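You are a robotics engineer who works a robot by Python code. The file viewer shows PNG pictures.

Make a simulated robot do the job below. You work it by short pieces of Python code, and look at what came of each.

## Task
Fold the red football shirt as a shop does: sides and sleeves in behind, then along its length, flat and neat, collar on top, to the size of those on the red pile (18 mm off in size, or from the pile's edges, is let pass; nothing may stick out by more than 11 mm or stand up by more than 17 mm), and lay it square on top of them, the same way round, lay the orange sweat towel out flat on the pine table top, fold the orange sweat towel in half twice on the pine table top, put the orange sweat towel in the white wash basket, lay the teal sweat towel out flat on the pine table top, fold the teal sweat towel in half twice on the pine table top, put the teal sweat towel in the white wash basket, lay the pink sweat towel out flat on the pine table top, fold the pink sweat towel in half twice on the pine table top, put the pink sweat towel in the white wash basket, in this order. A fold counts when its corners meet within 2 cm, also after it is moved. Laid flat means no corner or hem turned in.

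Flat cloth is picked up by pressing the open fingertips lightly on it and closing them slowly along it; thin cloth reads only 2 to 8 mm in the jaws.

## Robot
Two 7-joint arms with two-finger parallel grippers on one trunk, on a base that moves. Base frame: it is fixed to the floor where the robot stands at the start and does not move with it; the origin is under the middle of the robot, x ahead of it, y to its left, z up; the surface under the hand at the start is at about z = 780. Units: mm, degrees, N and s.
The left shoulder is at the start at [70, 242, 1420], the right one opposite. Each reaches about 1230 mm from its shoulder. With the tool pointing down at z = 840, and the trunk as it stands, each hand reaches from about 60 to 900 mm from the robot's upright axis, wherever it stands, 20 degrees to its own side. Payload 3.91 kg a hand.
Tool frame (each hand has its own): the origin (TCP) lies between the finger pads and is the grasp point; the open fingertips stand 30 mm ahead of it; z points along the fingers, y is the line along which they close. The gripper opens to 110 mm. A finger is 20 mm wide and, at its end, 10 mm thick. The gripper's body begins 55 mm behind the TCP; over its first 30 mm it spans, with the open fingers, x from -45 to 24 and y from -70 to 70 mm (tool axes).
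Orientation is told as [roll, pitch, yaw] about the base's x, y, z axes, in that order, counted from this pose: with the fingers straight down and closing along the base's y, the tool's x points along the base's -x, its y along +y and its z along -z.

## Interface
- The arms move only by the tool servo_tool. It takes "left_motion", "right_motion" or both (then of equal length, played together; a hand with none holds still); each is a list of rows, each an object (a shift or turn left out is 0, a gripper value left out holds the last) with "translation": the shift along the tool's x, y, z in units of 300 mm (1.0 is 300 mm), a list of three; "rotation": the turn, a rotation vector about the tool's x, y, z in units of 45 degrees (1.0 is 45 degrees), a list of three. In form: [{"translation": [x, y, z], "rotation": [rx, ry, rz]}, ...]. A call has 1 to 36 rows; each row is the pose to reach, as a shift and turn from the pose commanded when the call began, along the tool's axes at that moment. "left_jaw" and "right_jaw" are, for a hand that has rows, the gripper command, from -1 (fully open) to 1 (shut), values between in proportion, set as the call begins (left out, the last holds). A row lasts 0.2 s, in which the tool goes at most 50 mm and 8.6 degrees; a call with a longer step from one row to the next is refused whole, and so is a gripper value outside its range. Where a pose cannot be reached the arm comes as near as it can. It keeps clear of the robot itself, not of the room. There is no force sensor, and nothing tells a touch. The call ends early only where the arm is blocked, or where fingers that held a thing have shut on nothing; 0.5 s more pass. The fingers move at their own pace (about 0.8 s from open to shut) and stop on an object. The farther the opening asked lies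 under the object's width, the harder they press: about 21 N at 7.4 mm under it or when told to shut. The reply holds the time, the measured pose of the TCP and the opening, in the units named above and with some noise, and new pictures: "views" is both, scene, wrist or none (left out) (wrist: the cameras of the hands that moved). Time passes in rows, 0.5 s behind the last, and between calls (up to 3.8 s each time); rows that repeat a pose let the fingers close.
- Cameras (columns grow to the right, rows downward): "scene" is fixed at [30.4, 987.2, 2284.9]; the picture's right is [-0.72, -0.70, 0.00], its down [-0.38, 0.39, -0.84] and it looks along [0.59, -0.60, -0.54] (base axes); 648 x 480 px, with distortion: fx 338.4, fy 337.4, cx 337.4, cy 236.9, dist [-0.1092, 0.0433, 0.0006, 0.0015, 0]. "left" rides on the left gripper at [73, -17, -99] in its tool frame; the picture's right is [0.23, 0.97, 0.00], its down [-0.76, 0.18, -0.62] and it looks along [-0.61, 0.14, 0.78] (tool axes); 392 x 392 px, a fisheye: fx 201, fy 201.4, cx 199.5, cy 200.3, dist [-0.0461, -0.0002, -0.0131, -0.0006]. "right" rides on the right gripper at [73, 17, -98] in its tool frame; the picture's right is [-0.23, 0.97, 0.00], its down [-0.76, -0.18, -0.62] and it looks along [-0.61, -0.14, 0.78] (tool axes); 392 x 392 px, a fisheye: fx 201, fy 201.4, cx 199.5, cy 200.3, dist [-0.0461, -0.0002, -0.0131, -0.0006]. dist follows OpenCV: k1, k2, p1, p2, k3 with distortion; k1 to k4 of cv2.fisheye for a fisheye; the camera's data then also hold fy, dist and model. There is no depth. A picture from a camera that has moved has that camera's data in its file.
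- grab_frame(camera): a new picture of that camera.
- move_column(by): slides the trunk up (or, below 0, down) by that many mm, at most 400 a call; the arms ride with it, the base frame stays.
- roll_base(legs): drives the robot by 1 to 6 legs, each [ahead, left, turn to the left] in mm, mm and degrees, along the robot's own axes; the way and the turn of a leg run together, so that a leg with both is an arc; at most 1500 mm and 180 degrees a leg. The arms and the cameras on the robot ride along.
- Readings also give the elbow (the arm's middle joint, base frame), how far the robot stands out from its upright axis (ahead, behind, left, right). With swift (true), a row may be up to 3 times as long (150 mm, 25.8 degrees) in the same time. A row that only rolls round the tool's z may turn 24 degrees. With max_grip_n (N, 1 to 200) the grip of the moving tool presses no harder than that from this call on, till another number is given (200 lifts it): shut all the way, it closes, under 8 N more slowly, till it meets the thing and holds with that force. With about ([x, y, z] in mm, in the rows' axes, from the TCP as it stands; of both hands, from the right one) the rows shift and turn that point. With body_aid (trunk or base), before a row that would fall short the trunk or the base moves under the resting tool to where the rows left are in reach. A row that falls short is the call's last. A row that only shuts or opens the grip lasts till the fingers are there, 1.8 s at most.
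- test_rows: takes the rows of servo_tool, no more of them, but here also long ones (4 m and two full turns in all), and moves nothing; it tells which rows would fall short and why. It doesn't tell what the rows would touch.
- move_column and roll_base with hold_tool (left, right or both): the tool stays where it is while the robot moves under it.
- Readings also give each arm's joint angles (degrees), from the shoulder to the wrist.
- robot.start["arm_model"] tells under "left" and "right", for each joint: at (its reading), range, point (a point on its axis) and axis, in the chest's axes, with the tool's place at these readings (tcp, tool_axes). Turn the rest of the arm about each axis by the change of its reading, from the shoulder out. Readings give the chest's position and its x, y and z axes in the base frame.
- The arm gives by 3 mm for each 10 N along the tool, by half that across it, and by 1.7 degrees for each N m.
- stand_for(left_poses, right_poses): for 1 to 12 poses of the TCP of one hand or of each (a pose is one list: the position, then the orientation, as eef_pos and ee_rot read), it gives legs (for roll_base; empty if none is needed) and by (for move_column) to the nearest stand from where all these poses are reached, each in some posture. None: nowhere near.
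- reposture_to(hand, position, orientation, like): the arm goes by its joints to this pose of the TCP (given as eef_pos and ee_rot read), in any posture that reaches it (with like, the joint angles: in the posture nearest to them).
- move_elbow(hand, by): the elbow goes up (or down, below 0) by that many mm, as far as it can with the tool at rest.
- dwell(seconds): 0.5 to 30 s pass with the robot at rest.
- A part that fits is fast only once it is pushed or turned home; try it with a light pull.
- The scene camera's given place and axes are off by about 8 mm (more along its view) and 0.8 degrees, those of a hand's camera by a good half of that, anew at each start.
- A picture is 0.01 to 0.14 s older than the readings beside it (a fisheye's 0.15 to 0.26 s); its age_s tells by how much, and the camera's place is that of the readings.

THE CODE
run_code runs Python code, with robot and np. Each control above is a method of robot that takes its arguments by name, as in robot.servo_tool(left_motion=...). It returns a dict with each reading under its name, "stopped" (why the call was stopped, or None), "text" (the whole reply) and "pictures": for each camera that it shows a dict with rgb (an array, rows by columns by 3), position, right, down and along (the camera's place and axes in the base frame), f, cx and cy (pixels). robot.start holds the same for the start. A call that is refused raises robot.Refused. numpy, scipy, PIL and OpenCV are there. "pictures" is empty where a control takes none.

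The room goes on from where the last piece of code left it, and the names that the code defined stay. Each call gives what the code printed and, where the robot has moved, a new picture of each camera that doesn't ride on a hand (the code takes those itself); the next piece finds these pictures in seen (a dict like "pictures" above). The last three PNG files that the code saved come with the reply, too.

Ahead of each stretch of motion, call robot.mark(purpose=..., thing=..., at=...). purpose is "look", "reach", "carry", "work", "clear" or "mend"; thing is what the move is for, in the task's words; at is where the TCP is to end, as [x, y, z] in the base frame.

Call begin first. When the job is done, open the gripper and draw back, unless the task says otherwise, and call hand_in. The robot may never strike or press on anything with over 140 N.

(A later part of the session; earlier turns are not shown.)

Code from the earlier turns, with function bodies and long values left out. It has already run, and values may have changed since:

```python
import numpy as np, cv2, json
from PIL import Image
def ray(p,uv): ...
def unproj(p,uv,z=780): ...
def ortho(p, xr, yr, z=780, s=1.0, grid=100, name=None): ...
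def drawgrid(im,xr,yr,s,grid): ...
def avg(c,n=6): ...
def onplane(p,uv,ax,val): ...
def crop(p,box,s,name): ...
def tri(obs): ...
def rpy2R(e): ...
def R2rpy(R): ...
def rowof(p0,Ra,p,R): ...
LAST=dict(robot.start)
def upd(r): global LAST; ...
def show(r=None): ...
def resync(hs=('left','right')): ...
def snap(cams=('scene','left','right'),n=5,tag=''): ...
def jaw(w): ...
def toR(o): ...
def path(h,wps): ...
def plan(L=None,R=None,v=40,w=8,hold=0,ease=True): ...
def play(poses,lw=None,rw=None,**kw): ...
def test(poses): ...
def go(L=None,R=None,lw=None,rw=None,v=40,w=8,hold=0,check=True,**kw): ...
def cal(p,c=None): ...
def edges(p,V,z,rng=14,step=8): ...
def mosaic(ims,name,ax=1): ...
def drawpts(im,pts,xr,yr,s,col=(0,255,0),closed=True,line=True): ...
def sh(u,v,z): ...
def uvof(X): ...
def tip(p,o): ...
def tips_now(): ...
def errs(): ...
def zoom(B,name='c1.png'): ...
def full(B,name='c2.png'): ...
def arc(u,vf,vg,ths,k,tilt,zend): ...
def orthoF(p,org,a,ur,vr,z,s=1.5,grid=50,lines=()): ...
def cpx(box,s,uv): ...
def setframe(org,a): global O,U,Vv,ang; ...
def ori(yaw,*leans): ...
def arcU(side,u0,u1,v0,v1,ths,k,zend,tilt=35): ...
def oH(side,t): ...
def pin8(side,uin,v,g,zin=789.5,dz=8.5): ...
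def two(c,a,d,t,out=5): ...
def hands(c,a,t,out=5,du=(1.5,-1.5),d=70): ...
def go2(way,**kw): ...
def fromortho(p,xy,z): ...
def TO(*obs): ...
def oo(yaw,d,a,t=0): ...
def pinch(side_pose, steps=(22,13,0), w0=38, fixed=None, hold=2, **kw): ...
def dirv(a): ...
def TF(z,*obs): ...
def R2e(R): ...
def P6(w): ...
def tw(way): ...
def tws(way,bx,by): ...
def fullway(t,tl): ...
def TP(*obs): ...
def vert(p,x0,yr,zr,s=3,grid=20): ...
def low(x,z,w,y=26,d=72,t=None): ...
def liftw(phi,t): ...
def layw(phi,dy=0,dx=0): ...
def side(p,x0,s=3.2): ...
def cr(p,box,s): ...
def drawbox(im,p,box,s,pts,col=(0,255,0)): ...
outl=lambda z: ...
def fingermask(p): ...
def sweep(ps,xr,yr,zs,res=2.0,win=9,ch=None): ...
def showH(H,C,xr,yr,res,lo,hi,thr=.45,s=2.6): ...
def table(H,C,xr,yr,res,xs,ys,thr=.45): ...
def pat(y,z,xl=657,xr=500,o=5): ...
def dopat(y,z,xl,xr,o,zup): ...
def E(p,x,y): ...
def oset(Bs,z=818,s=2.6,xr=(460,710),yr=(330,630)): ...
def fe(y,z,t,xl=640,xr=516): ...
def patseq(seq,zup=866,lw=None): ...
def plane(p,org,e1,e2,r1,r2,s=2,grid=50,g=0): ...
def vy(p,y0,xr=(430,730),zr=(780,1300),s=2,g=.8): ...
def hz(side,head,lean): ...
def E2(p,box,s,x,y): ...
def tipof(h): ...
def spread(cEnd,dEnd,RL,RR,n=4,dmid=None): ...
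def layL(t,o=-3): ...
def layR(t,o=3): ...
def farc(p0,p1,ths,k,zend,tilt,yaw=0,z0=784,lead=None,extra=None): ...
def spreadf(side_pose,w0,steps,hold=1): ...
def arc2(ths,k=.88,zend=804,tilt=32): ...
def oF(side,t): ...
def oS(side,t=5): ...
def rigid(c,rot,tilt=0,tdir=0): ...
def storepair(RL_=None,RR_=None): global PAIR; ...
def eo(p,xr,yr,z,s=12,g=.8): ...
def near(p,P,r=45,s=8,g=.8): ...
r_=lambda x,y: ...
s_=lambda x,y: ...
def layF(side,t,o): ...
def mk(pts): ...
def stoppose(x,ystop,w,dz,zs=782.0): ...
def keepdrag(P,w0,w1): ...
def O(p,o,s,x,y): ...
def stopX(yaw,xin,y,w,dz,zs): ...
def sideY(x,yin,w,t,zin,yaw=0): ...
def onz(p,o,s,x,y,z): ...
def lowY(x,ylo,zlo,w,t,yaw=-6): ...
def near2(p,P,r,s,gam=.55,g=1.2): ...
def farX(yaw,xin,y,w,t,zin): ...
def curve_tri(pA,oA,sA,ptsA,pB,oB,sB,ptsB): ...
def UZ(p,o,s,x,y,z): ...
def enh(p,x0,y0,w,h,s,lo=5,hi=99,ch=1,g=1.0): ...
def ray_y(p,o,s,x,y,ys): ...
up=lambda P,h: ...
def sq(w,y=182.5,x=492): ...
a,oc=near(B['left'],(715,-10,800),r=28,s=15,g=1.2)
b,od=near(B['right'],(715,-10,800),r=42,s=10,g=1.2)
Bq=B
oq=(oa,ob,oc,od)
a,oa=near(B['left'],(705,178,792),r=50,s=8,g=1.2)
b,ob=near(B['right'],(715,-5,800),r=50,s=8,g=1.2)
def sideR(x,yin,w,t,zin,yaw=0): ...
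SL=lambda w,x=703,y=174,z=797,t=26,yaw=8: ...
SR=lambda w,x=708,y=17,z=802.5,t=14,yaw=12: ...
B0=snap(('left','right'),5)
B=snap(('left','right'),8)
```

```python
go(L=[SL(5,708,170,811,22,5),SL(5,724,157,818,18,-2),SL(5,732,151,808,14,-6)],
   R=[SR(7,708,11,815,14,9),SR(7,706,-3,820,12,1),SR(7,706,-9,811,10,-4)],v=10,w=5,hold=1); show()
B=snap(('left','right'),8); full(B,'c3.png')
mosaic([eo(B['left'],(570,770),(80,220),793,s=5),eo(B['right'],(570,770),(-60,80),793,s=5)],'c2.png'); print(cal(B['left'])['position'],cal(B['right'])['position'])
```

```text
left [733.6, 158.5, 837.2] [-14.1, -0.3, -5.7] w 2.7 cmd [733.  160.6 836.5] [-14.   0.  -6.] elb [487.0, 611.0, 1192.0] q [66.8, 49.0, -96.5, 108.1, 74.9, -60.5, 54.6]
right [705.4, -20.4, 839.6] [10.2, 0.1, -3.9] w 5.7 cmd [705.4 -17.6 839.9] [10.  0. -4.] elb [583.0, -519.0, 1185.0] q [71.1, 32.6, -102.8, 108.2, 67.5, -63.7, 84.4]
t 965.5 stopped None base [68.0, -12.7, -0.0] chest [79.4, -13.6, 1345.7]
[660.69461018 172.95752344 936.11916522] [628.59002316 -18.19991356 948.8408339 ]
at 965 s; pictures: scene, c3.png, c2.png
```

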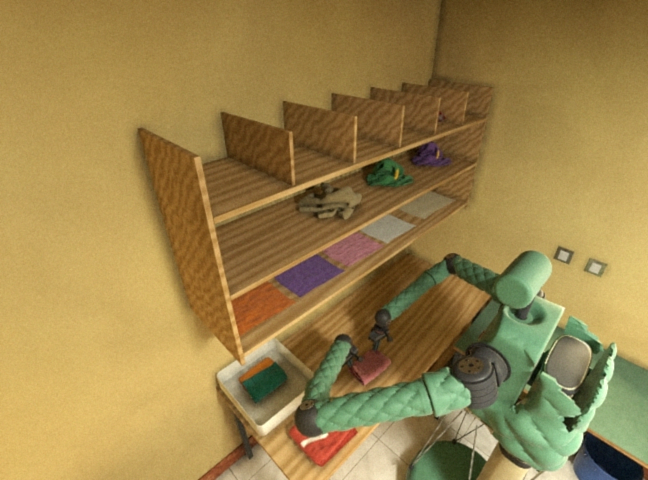

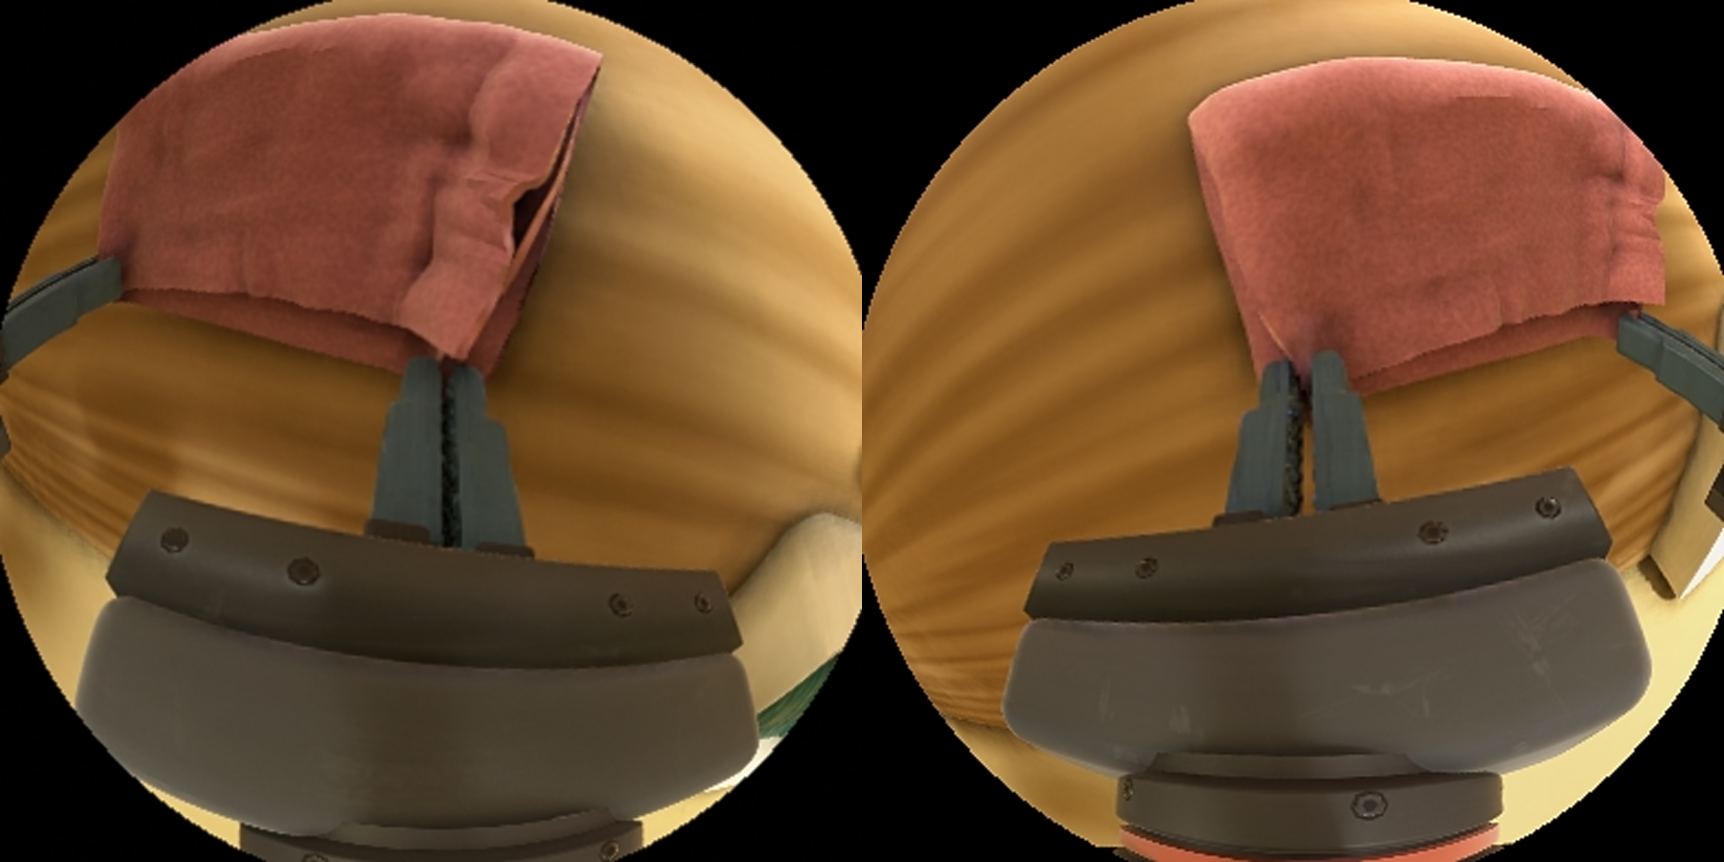

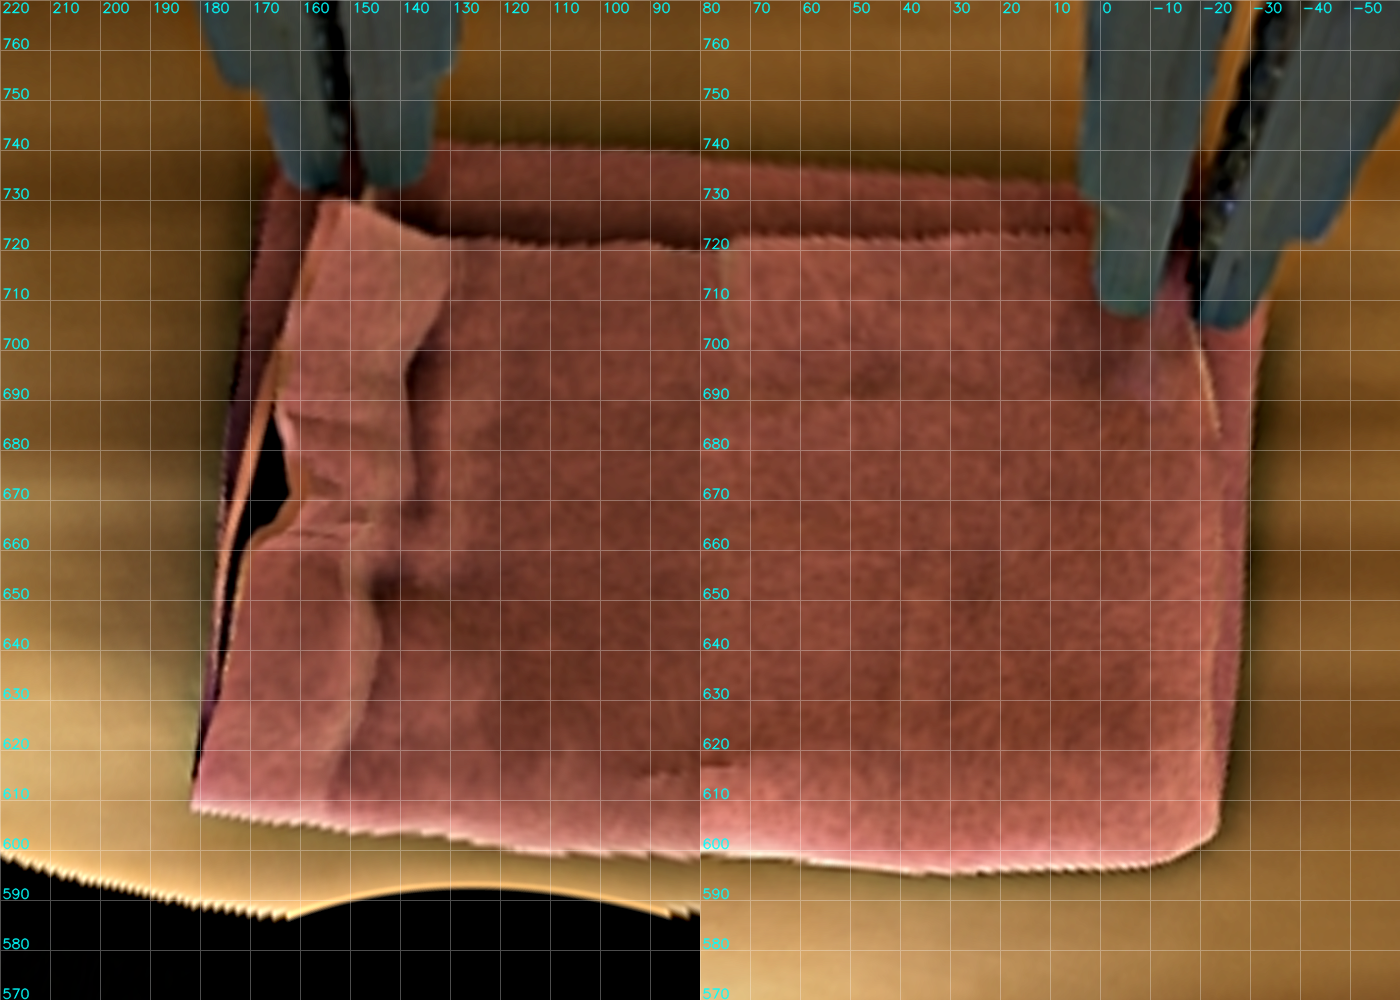

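```python
go(L=[SL(5,732.5,151,798,10,-6)],R=[SR(7,705,-9,802,8,-4)],v=10,w=5)
robot.mark(purpose='clear',thing='pink sweat towel',at=[735,170,870])
go(L=[SL(36,732.5,151,799,3,-6)],R=[SR(36,705,-9,803,3,-4)],lw=36,rw=36,v=12,w=6,hold=1,check=False)
go(L=[SL(36,735,153,815,3,-6),SL(36,740,156,838,6,-6)],R=[SR(36,705,-9,818,3,-4),SR(36,712,-9,845,3,-4)],v=18,check=False); show()
B=snap(('left','right'),8); full(B,'c3.png')
mosaic([eo(B['left'],(570,770),(80,220),793,s=5),eo(B['right'],(570,770),(-60,80),793,s=5)],'c2.png'); print(cal(B['left'])['position'],cal(B['right'])['position'])
```

```text
left [743.0, 174.1, 866.3] [-5.8, -0.2, -6.0] w 35.6 cmd [742.2 176.9 866. ] [-6.  0. -6.] elb [500.0, 608.0, 1214.0] q [70.7, 48.5, -97.8, 109.5, 72.4, -68.5, 57.9]
right [710.0, -31.0, 873.1] [3.3, -0.1, -3.9] w 35.9 cmd [710.6 -28.5 874. ] [ 3.  0. -4.] elb [596.0, -512.0, 1213.0] q [74.8, 31.7, -103.4, 109.4, 69.7, -71.3, 85.8]
t 968.0 stopped None base [68.0, -12.7, -0.0] chest [79.8, -13.5, 1345.8]
[668.90697143 174.7022697  965.29082923] [633.83401222 -16.07096874 981.43940102]
at 968 s; pictures: scene, c3.png, c2.png
```

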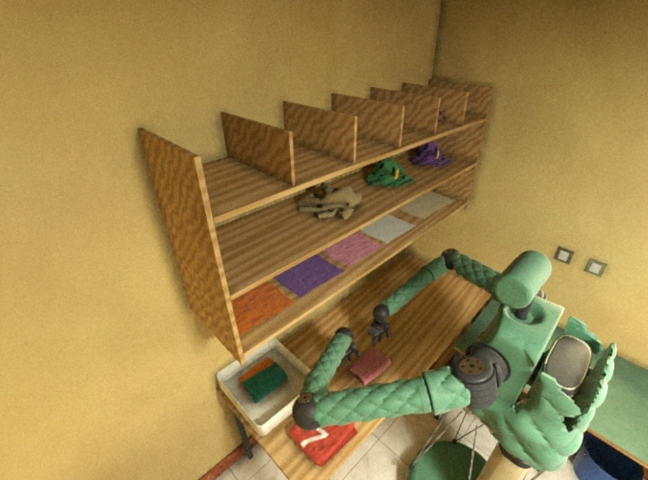

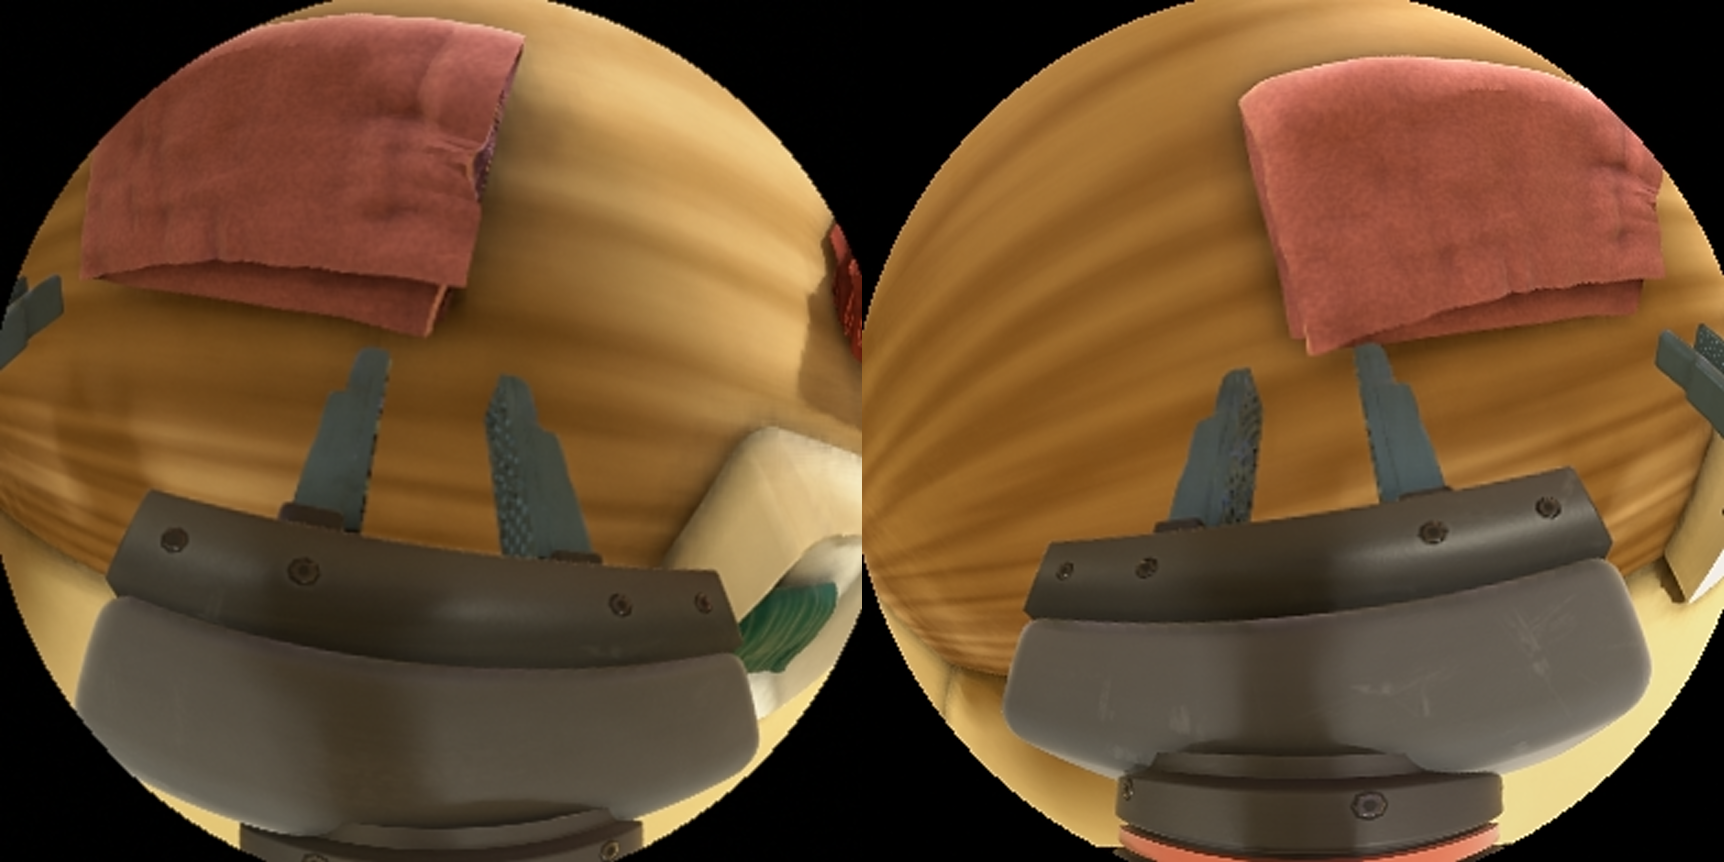

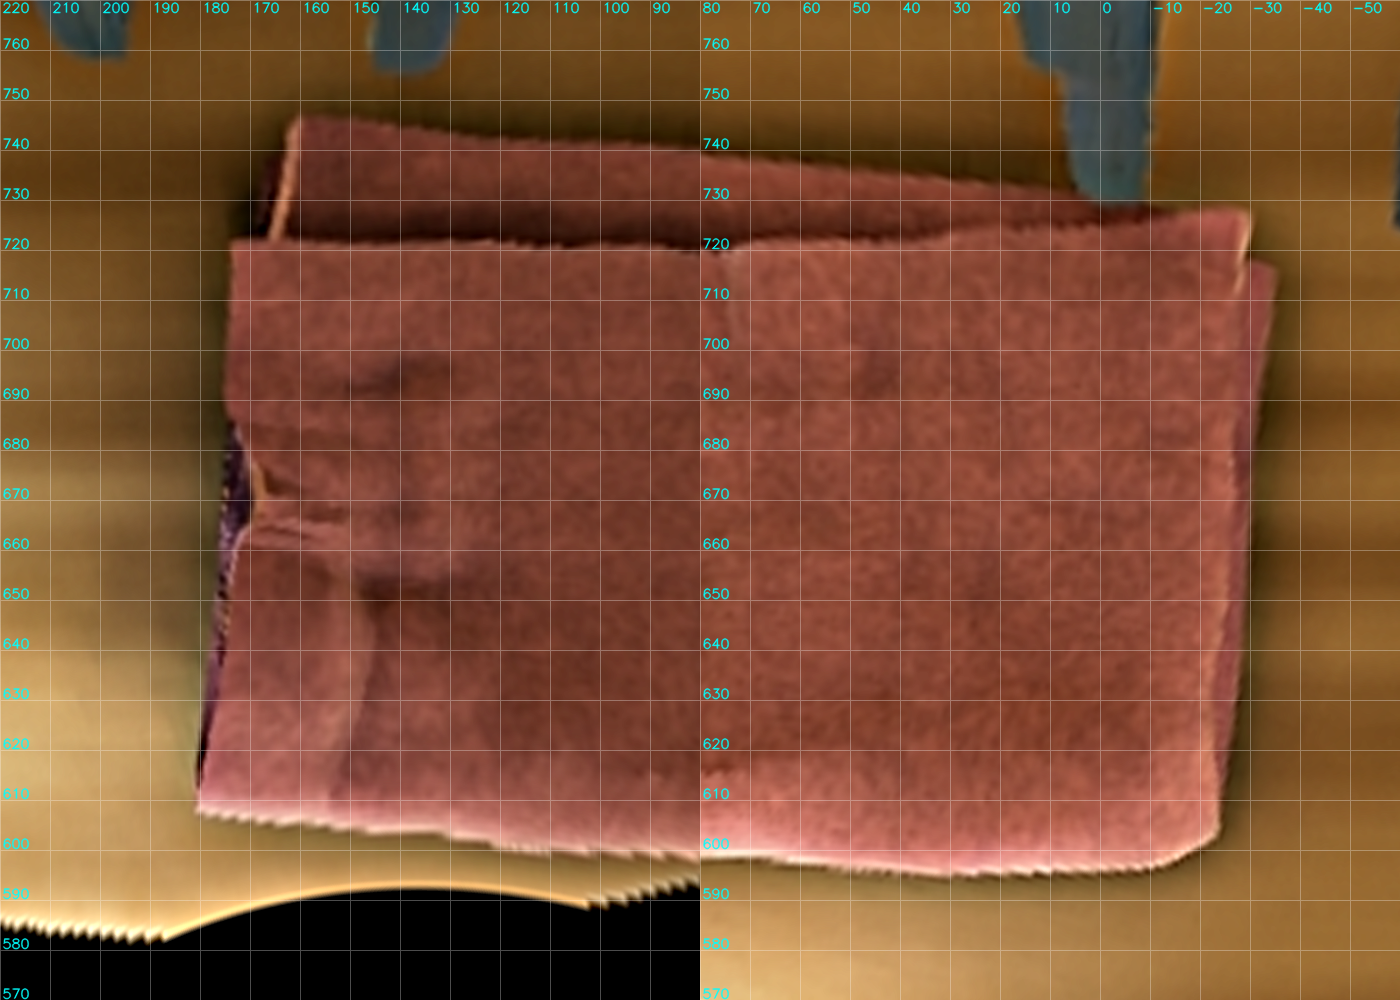

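```python
B=snap(('left','right'),16)
a,oa=near(B['left'],(715,168,798),r=45,s=10,g=1.2); b,ob=near(B['right'],(715,168,798),r=30,s=15,g=1.2); mosaic([a,b],'c1.png'); print(oa,ob)
```

```text
(160, 78) (323, 91)
at 968 s; pictures: c1.png
```

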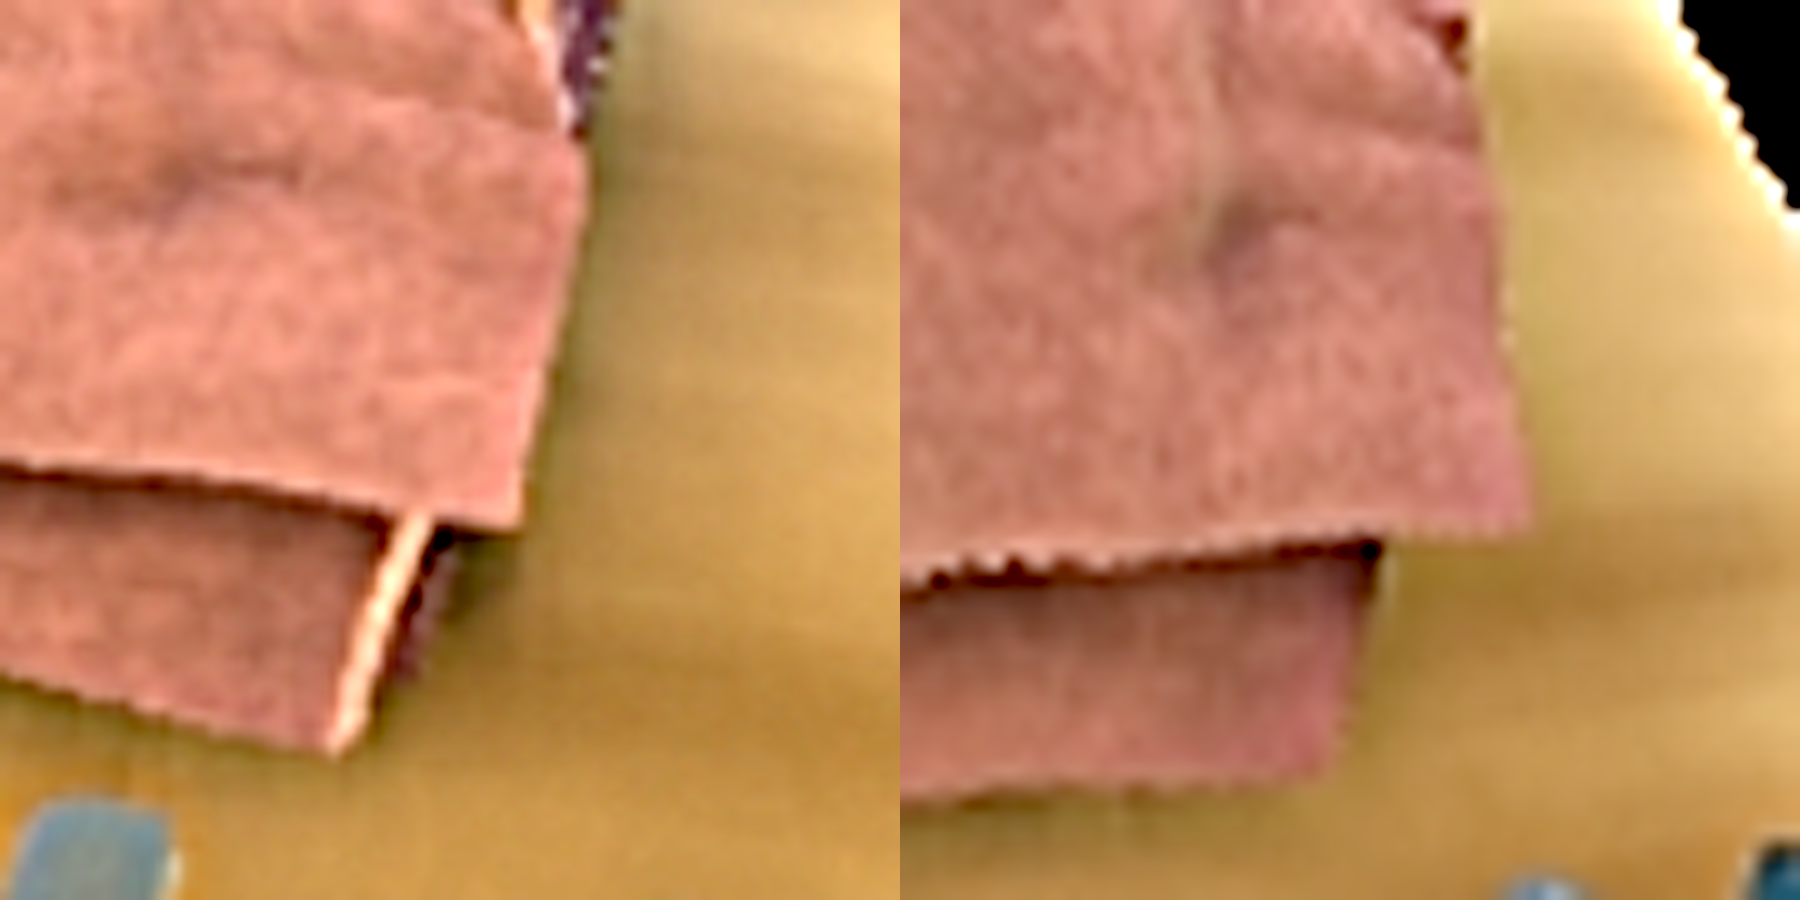

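```python
print('E4',TP(O(B['left'],oa,10,520,525),O(B['right'],ob,15,635,535)))
print('E3',TP(O(B['left'],oa,10,335,755),O(B['right'],ob,15,432,772)))
print('kink4',TP(O(B['left'],oa,10,585,155),O(B['right'],ob,15,592,170)))
print('dent',TP(O(B['left'],oa,10,215,180),O(B['right'],ob,15,350,225)))
print('hump',TP(O(B['left'],oa,10,535,20),O(B['right'],ob,15,555,35)))
print('E1',UZ(B['left'],oa,10,415,680,784))
```

```text
E4 (array([714.5, 174.2, 816.2]), np.float64(0.0))
E3 (array([742.3, 161.3, 801.8]), np.float64(0.8))
kink4 (array([684.6, 174.7, 811.5]), np.float64(0.6))
dent (array([691.1, 146.4, 806.3]), np.float64(0.7))
hump (array([673.6, 169.7, 812.7]), np.float64(1.6))
E1 [741.86815966 166.53409675 784.        ]
at 968 s; pictures: none, as the robot has not moved
```

```python
robot.mark(purpose='mend',thing='pink sweat towel: draw the top ply to the corner',at=[722,160,833])
S4=lambda w,x=702,y=159,z=807.5,t=8,yaw=-2: sideY(x,y,w,t,z,yaw)
Rq=ori(-4,(-94,3)); pq=np.array([712,16,795.5])
go(L=[up(S4(25),26),up(S4(25),12),S4(25)],R=[tip(pq+[0,-12,36],Rq),tip(pq+[0,0,16],Rq),tip(pq,Rq)],lw=25,v=20,w=6)
go(L=[S4(14)],lw=14,v=10,check=False)
go(L=[S4(4)],lw=0,v=10,hold=1,check=False); show()
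B0=snap(('left','right'),5)
assert 1.5<LAST['left_width']<5
go(L=[S4(4,712,155,811,8,-5),S4(4,722,150.5,806,8,-9)],v=7,w=4,hold=1,check=False); show()
B=snap(('left','right'),8); full(B,'c3.png')
mosaic([eo(B0['left'],(570,770),(80,220),793,s=5),eo(B['left'],(570,770),(80,220),793,s=5)],'c2.png'); print(cal(B['left'])['position'],cal(B['right'])['position'])
```

```text
left [703.3, 162.5, 837.4] [-8.1, 0.0, -2.0] w 2.4 cmd [702.2 165.2 836.9] [-8.  0. -2.] elb [486.0, 613.0, 1194.0] q [67.2, 49.3, -98.3, 112.4, 68.7, -65.4, 64.9]
right [711.5, 11.6, 825.7] [3.2, 0.0, -3.9] w 35.6 cmd [711.9  14.4 825.5] [ 3.  0. -4.] elb [609.0, -466.0, 1181.0] q [71.7, 26.4, -104.3, 103.9, 67.4, -69.8, 86.9]
t 971.0 stopped None base [68.0, -12.7, 0.1] chest [79.6, -13.3, 1345.5]
left [723.9, 154.1, 836.3] [-8.1, 0.2, -8.7] w 2.4 cmd [723.  156.6 835.4] [-8.  0. -9.] elb [502.0, 599.0, 1197.0] q [68.4, 47.2, -98.8, 109.2, 71.4, -65.4, 56.6]
right [711.4, 11.7, 825.7] [3.1, 0.0, -3.9] w 35.6 cmd [711.9  14.4 825.5] [ 3.  0. -4.] elb [609.0, -466.0, 1181.0] q [71.7, 26.3, -104.3, 103.9, 67.4, -69.8, 86.9]
t 972.5 stopped None base [68.0, -12.7, -0.0] chest [79.7, -13.2, 1346.6]
[651.09057142 161.87821193 935.99825859] [635.45104383  27.05553856 934.14784042]
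at 973 s; pictures: scene, c3.png, c2.png
```

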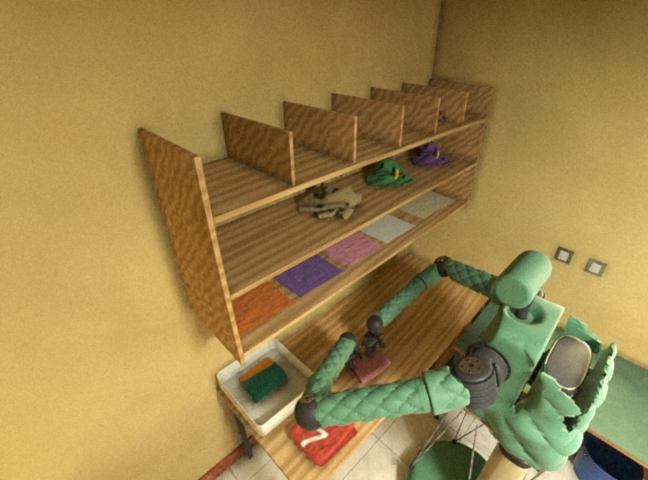

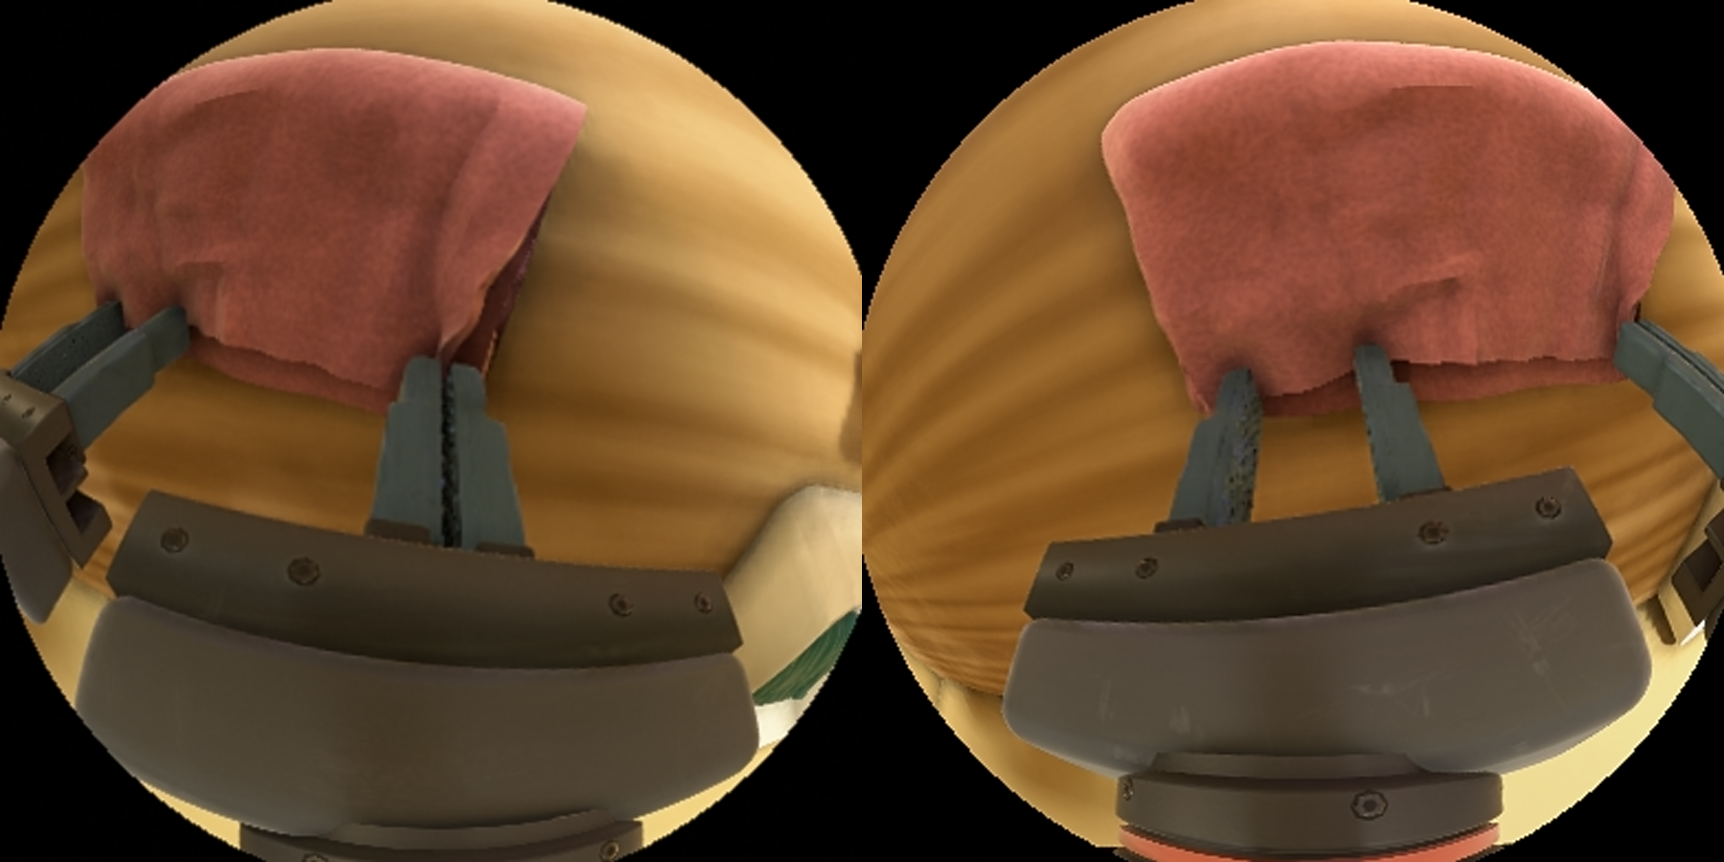

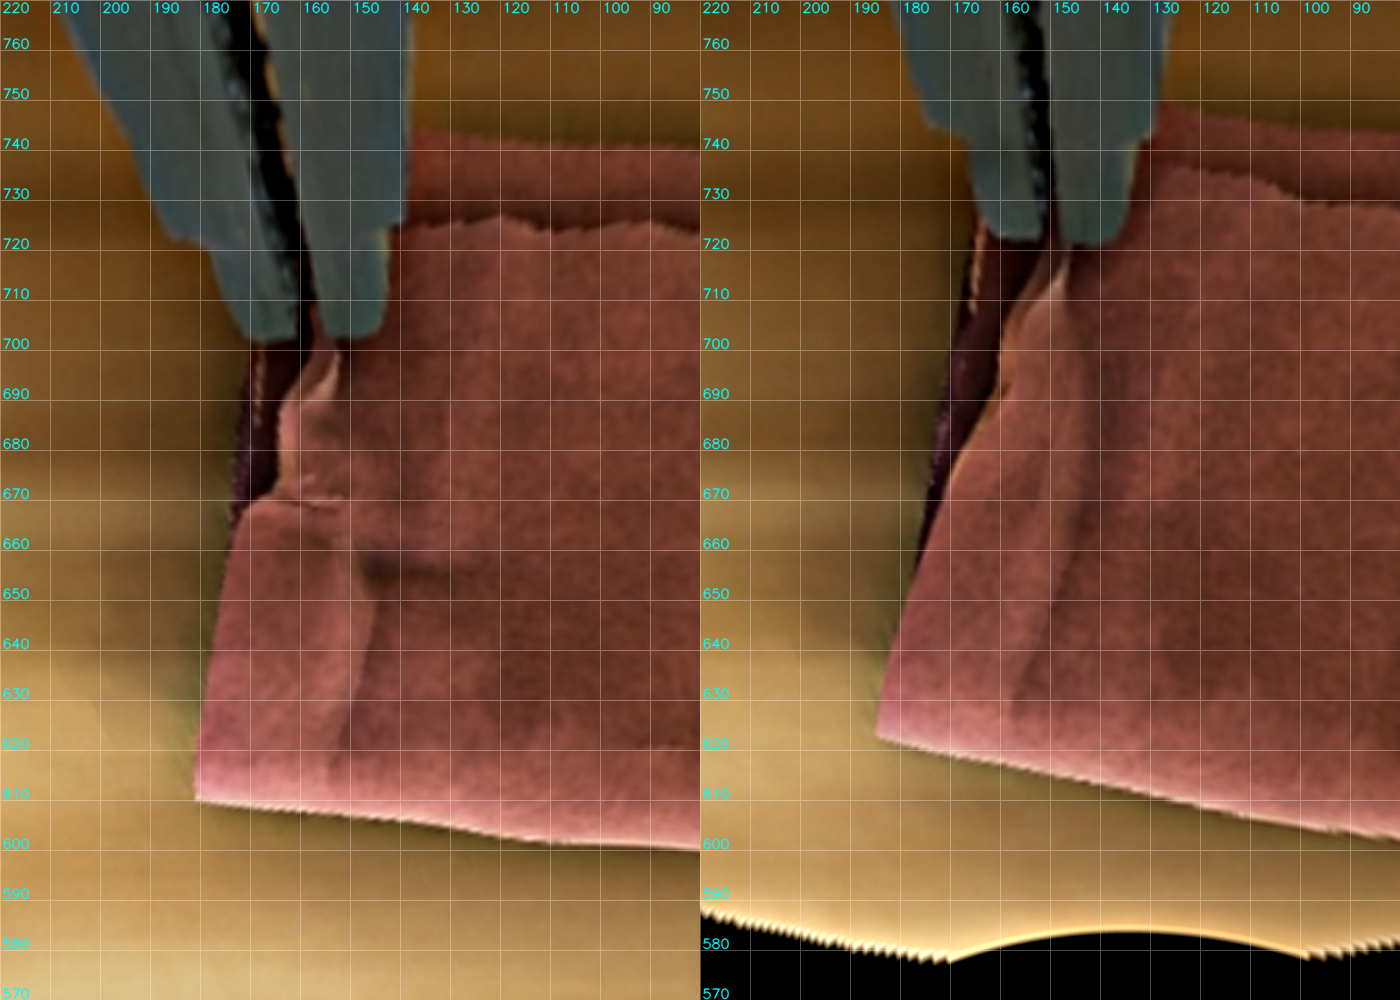

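```python
go(L=[S4(4,730,148,803,8,-10),S4(4,730,148,799,7,-10)],v=6,w=4,check=False)
B0=snap(('left',),5)
robot.mark(purpose='clear',thing='pink sweat towel',at=[740,170,875])
go(L=[S4(32,730,148,799,0,-10)],lw=32,v=12,w=6,hold=1,check=False)
go(L=[S4(32,731,149,815,0,-10),tip((752,172,842),ori(-35)),tip((758,168,850),ori(-75))],R=[tip(pq+[0,0,16],Rq),tip(pq+[-10,-6,48],ori(30)),tip(pq+[-22,-10,66],ori(70))],v=22,w=8.4,check=False); show()
B=snap(('left','right'),10); full(B,'c3.png')
mosaic([eo(B0['left'],(570,780),(80,220),793,s=4.5),eo(B['left'],(570,780),(80,220),793,s=4.5),eo(B['right'],(570,780),(-60,80),793,s=4.5)],'c2.png'); print(cal(B['left'])['position'],cal(B['right'])['position'])
a,oa=near(B['left'],(740,163,795),r=36,s=12,g=1.2); b,ob=near(B['right'],(740,163,795),r=24,s=18,g=1.2); mosaic([a,b],'c1.png'); print(oa,ob)
```

```text
left [758.5, 165.3, 880.4] [-0.1, 0.1, -74.8] w 32.4 cmd [758. 168. 880.] [  0.   0. -75.] elb [536.0, 582.0, 1254.0] q [78.3, 44.7, -105.4, 108.3, 73.4, -70.5, -7.1]
right [690.2, 3.3, 890.9] [0.2, -0.1, 70.1] w 35.9 cmd [690.    6.  891.5] [ 0.  0. 70.] elb [632.0, -463.0, 1268.0] q [82.6, 25.9, -111.1, 110.5, 74.0, -69.7, 18.7]
t 977.2 stopped None base [68.0, -12.7, -0.0] chest [80.4, -13.5, 1345.5]
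[722.89946942 231.5707759  978.48488212] [648.32012144 -62.93178638 998.58732383]
(146, 103) (203, 216)
at 977 s; pictures: scene, c3.png, c2.png, c1.png
```

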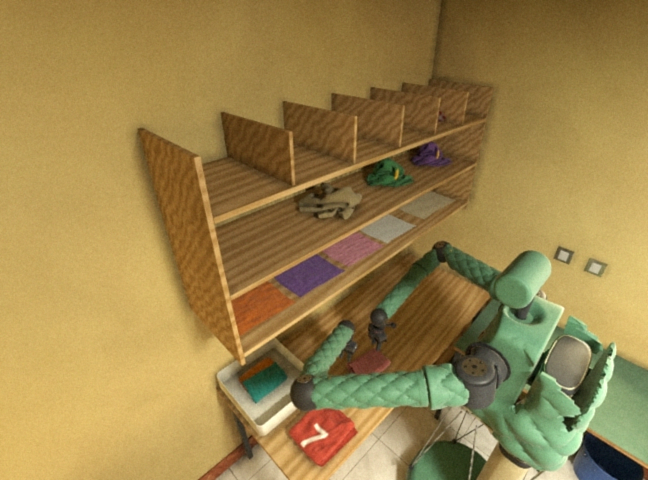

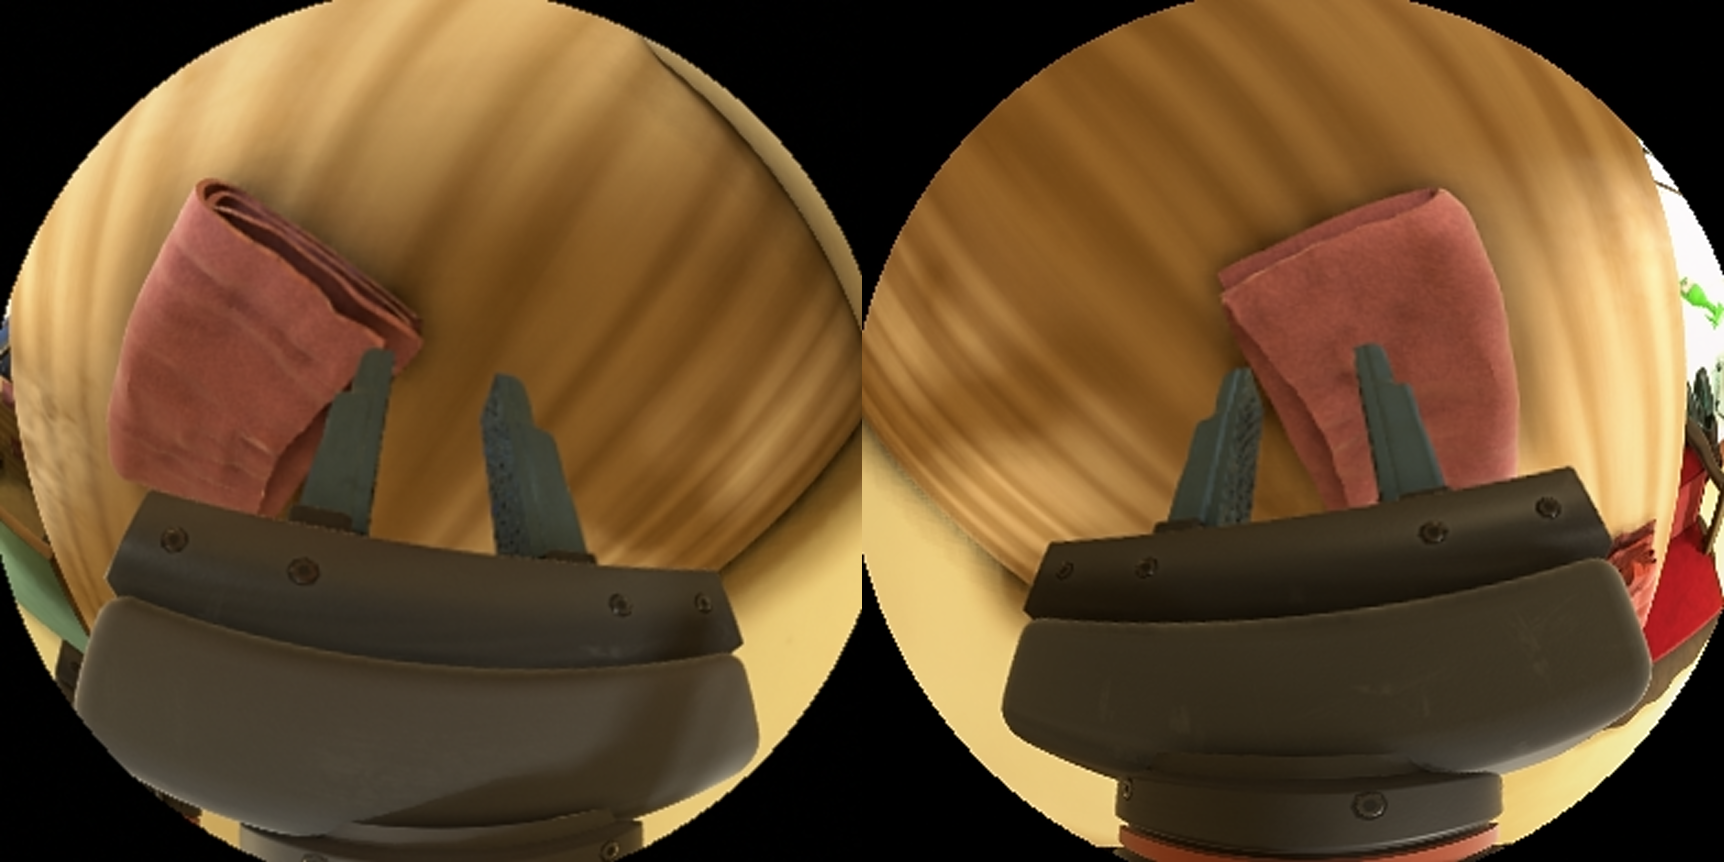

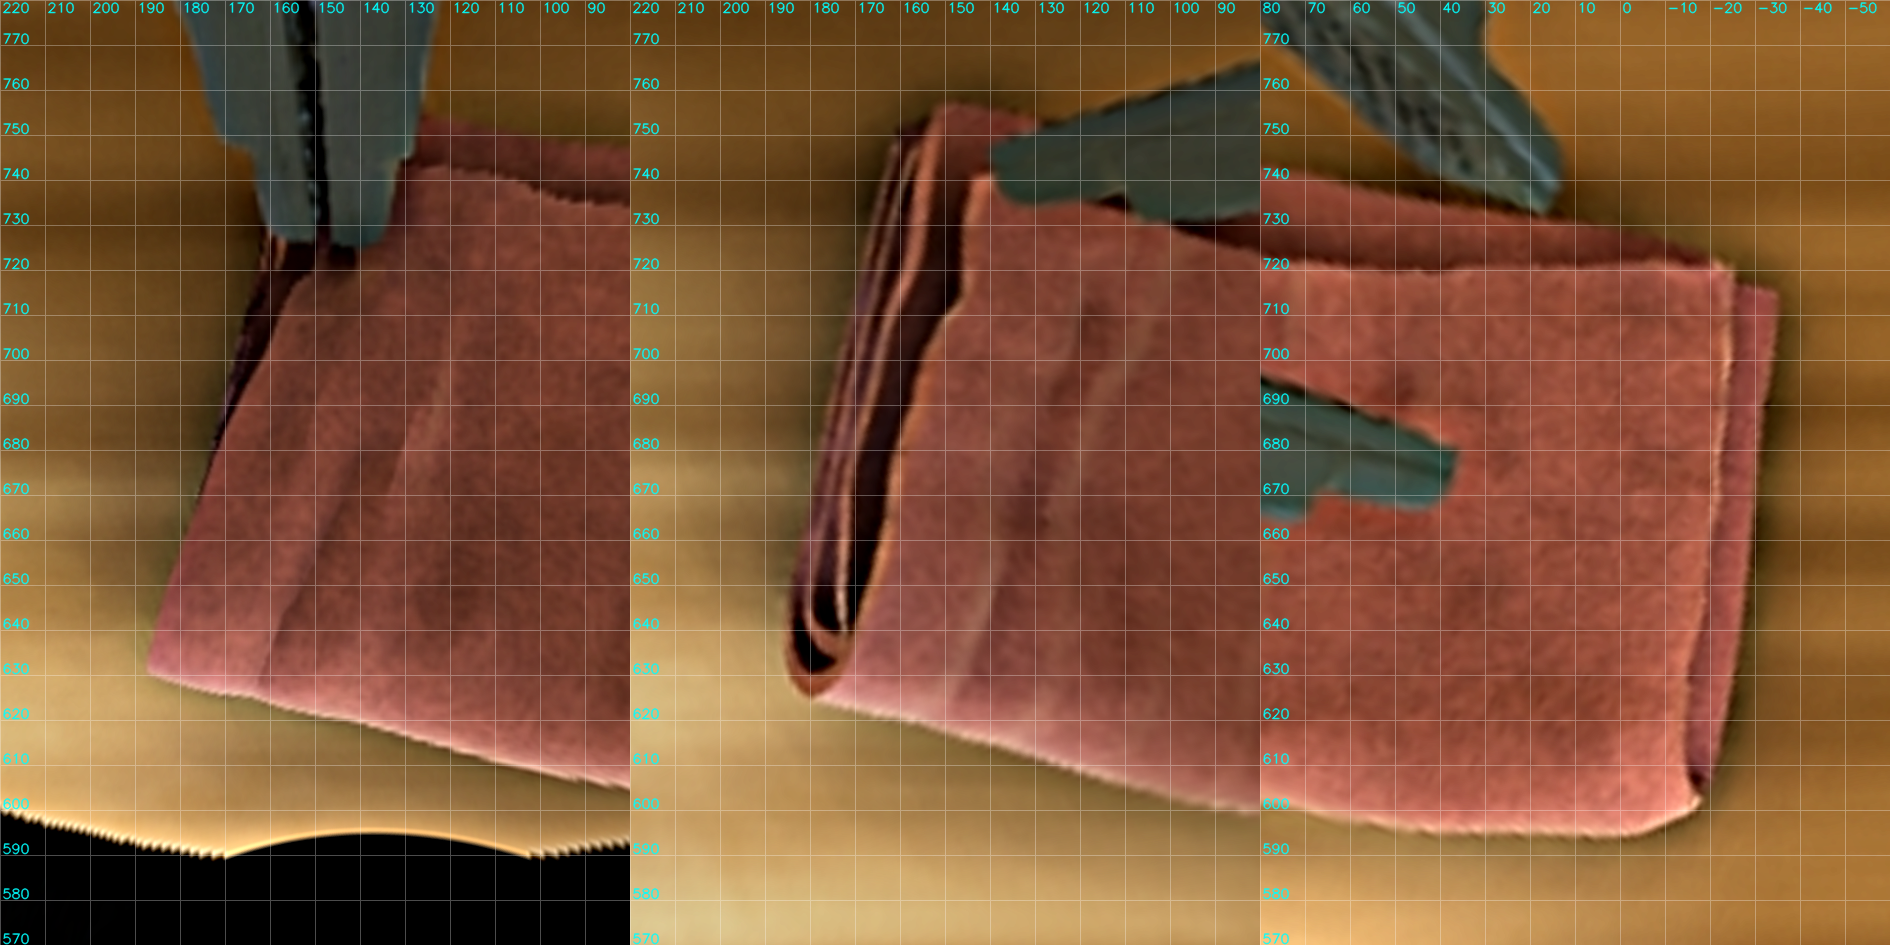

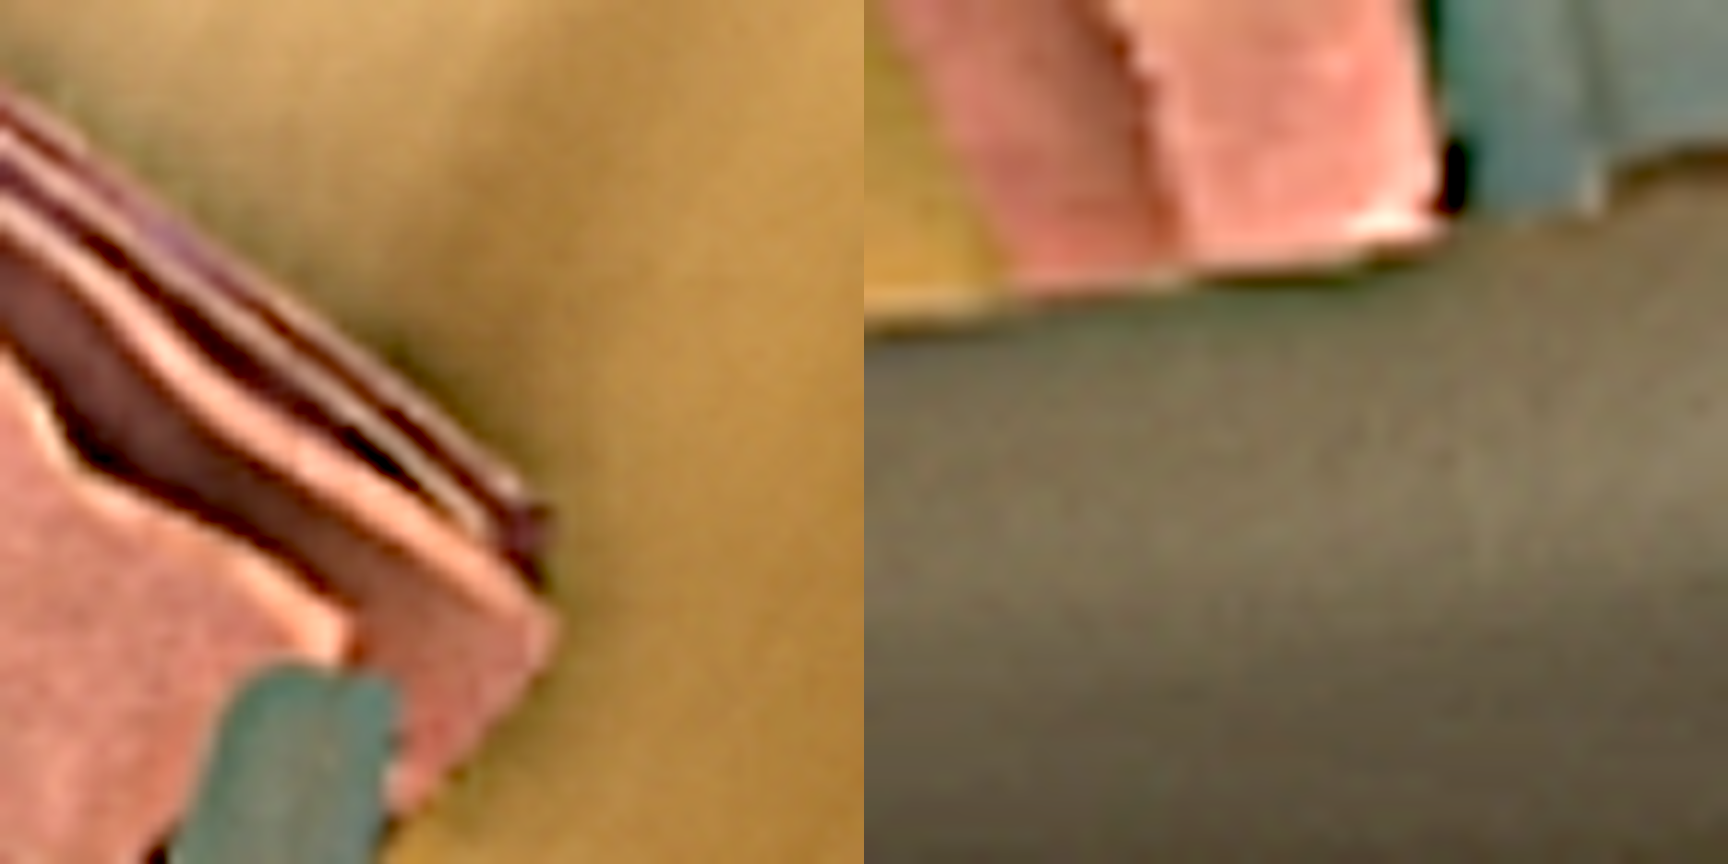

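```python
Bq=B; oq=oa
robot.mark(purpose='work',thing='pink sweat towel: press the corner flat',at=[738,160,820])
go(L=[tip((712,178,838),ori(-102,(78,25)))],lw=14,v=25,w=7); show()
B=snap(('left',),12)
a,oa=near(B['left'],(742,160,798),r=36,s=12,g=1.2); a0,_=near(Bq['left'],(740,163,795),r=36,s=12,g=1.2); mosaic([a0,a],'c1.png'); print(oa,cal(B['left'])['position'])
Image.fromarray(plane(B['left'],[752,158,0],[-.978,.208,0],[0,0,1],(-25,140),(770,850),s=8,grid=10,g=.8)).save('c2.png')
```

```text
left [715.6, 187.5, 865.4] [0.2, -24.8, -101.9] w 13.5 cmd [714.6 190.4 865.2] [   0.  -25. -102.] elb [460.0, 647.0, 1232.0] q [71.8, 54.7, -101.4, 110.0, 90.0, -52.0, -51.8]
right [690.3, 3.4, 890.9] [0.2, -0.1, 69.9] w 35.9 cmd [690.    6.  891.5] [ 0.  0. 70.] elb [632.0, -464.0, 1268.0] q [82.6, 25.9, -111.1, 110.4, 74.0, -69.7, 18.6]
t 979.0 stopped None base [68.0, -12.7, -0.0] chest [79.7, -12.4, 1345.3]
(199, 114) [720.74394242 296.34241594 923.55781097]
at 979 s; pictures: scene, c1.png, c2.png
```

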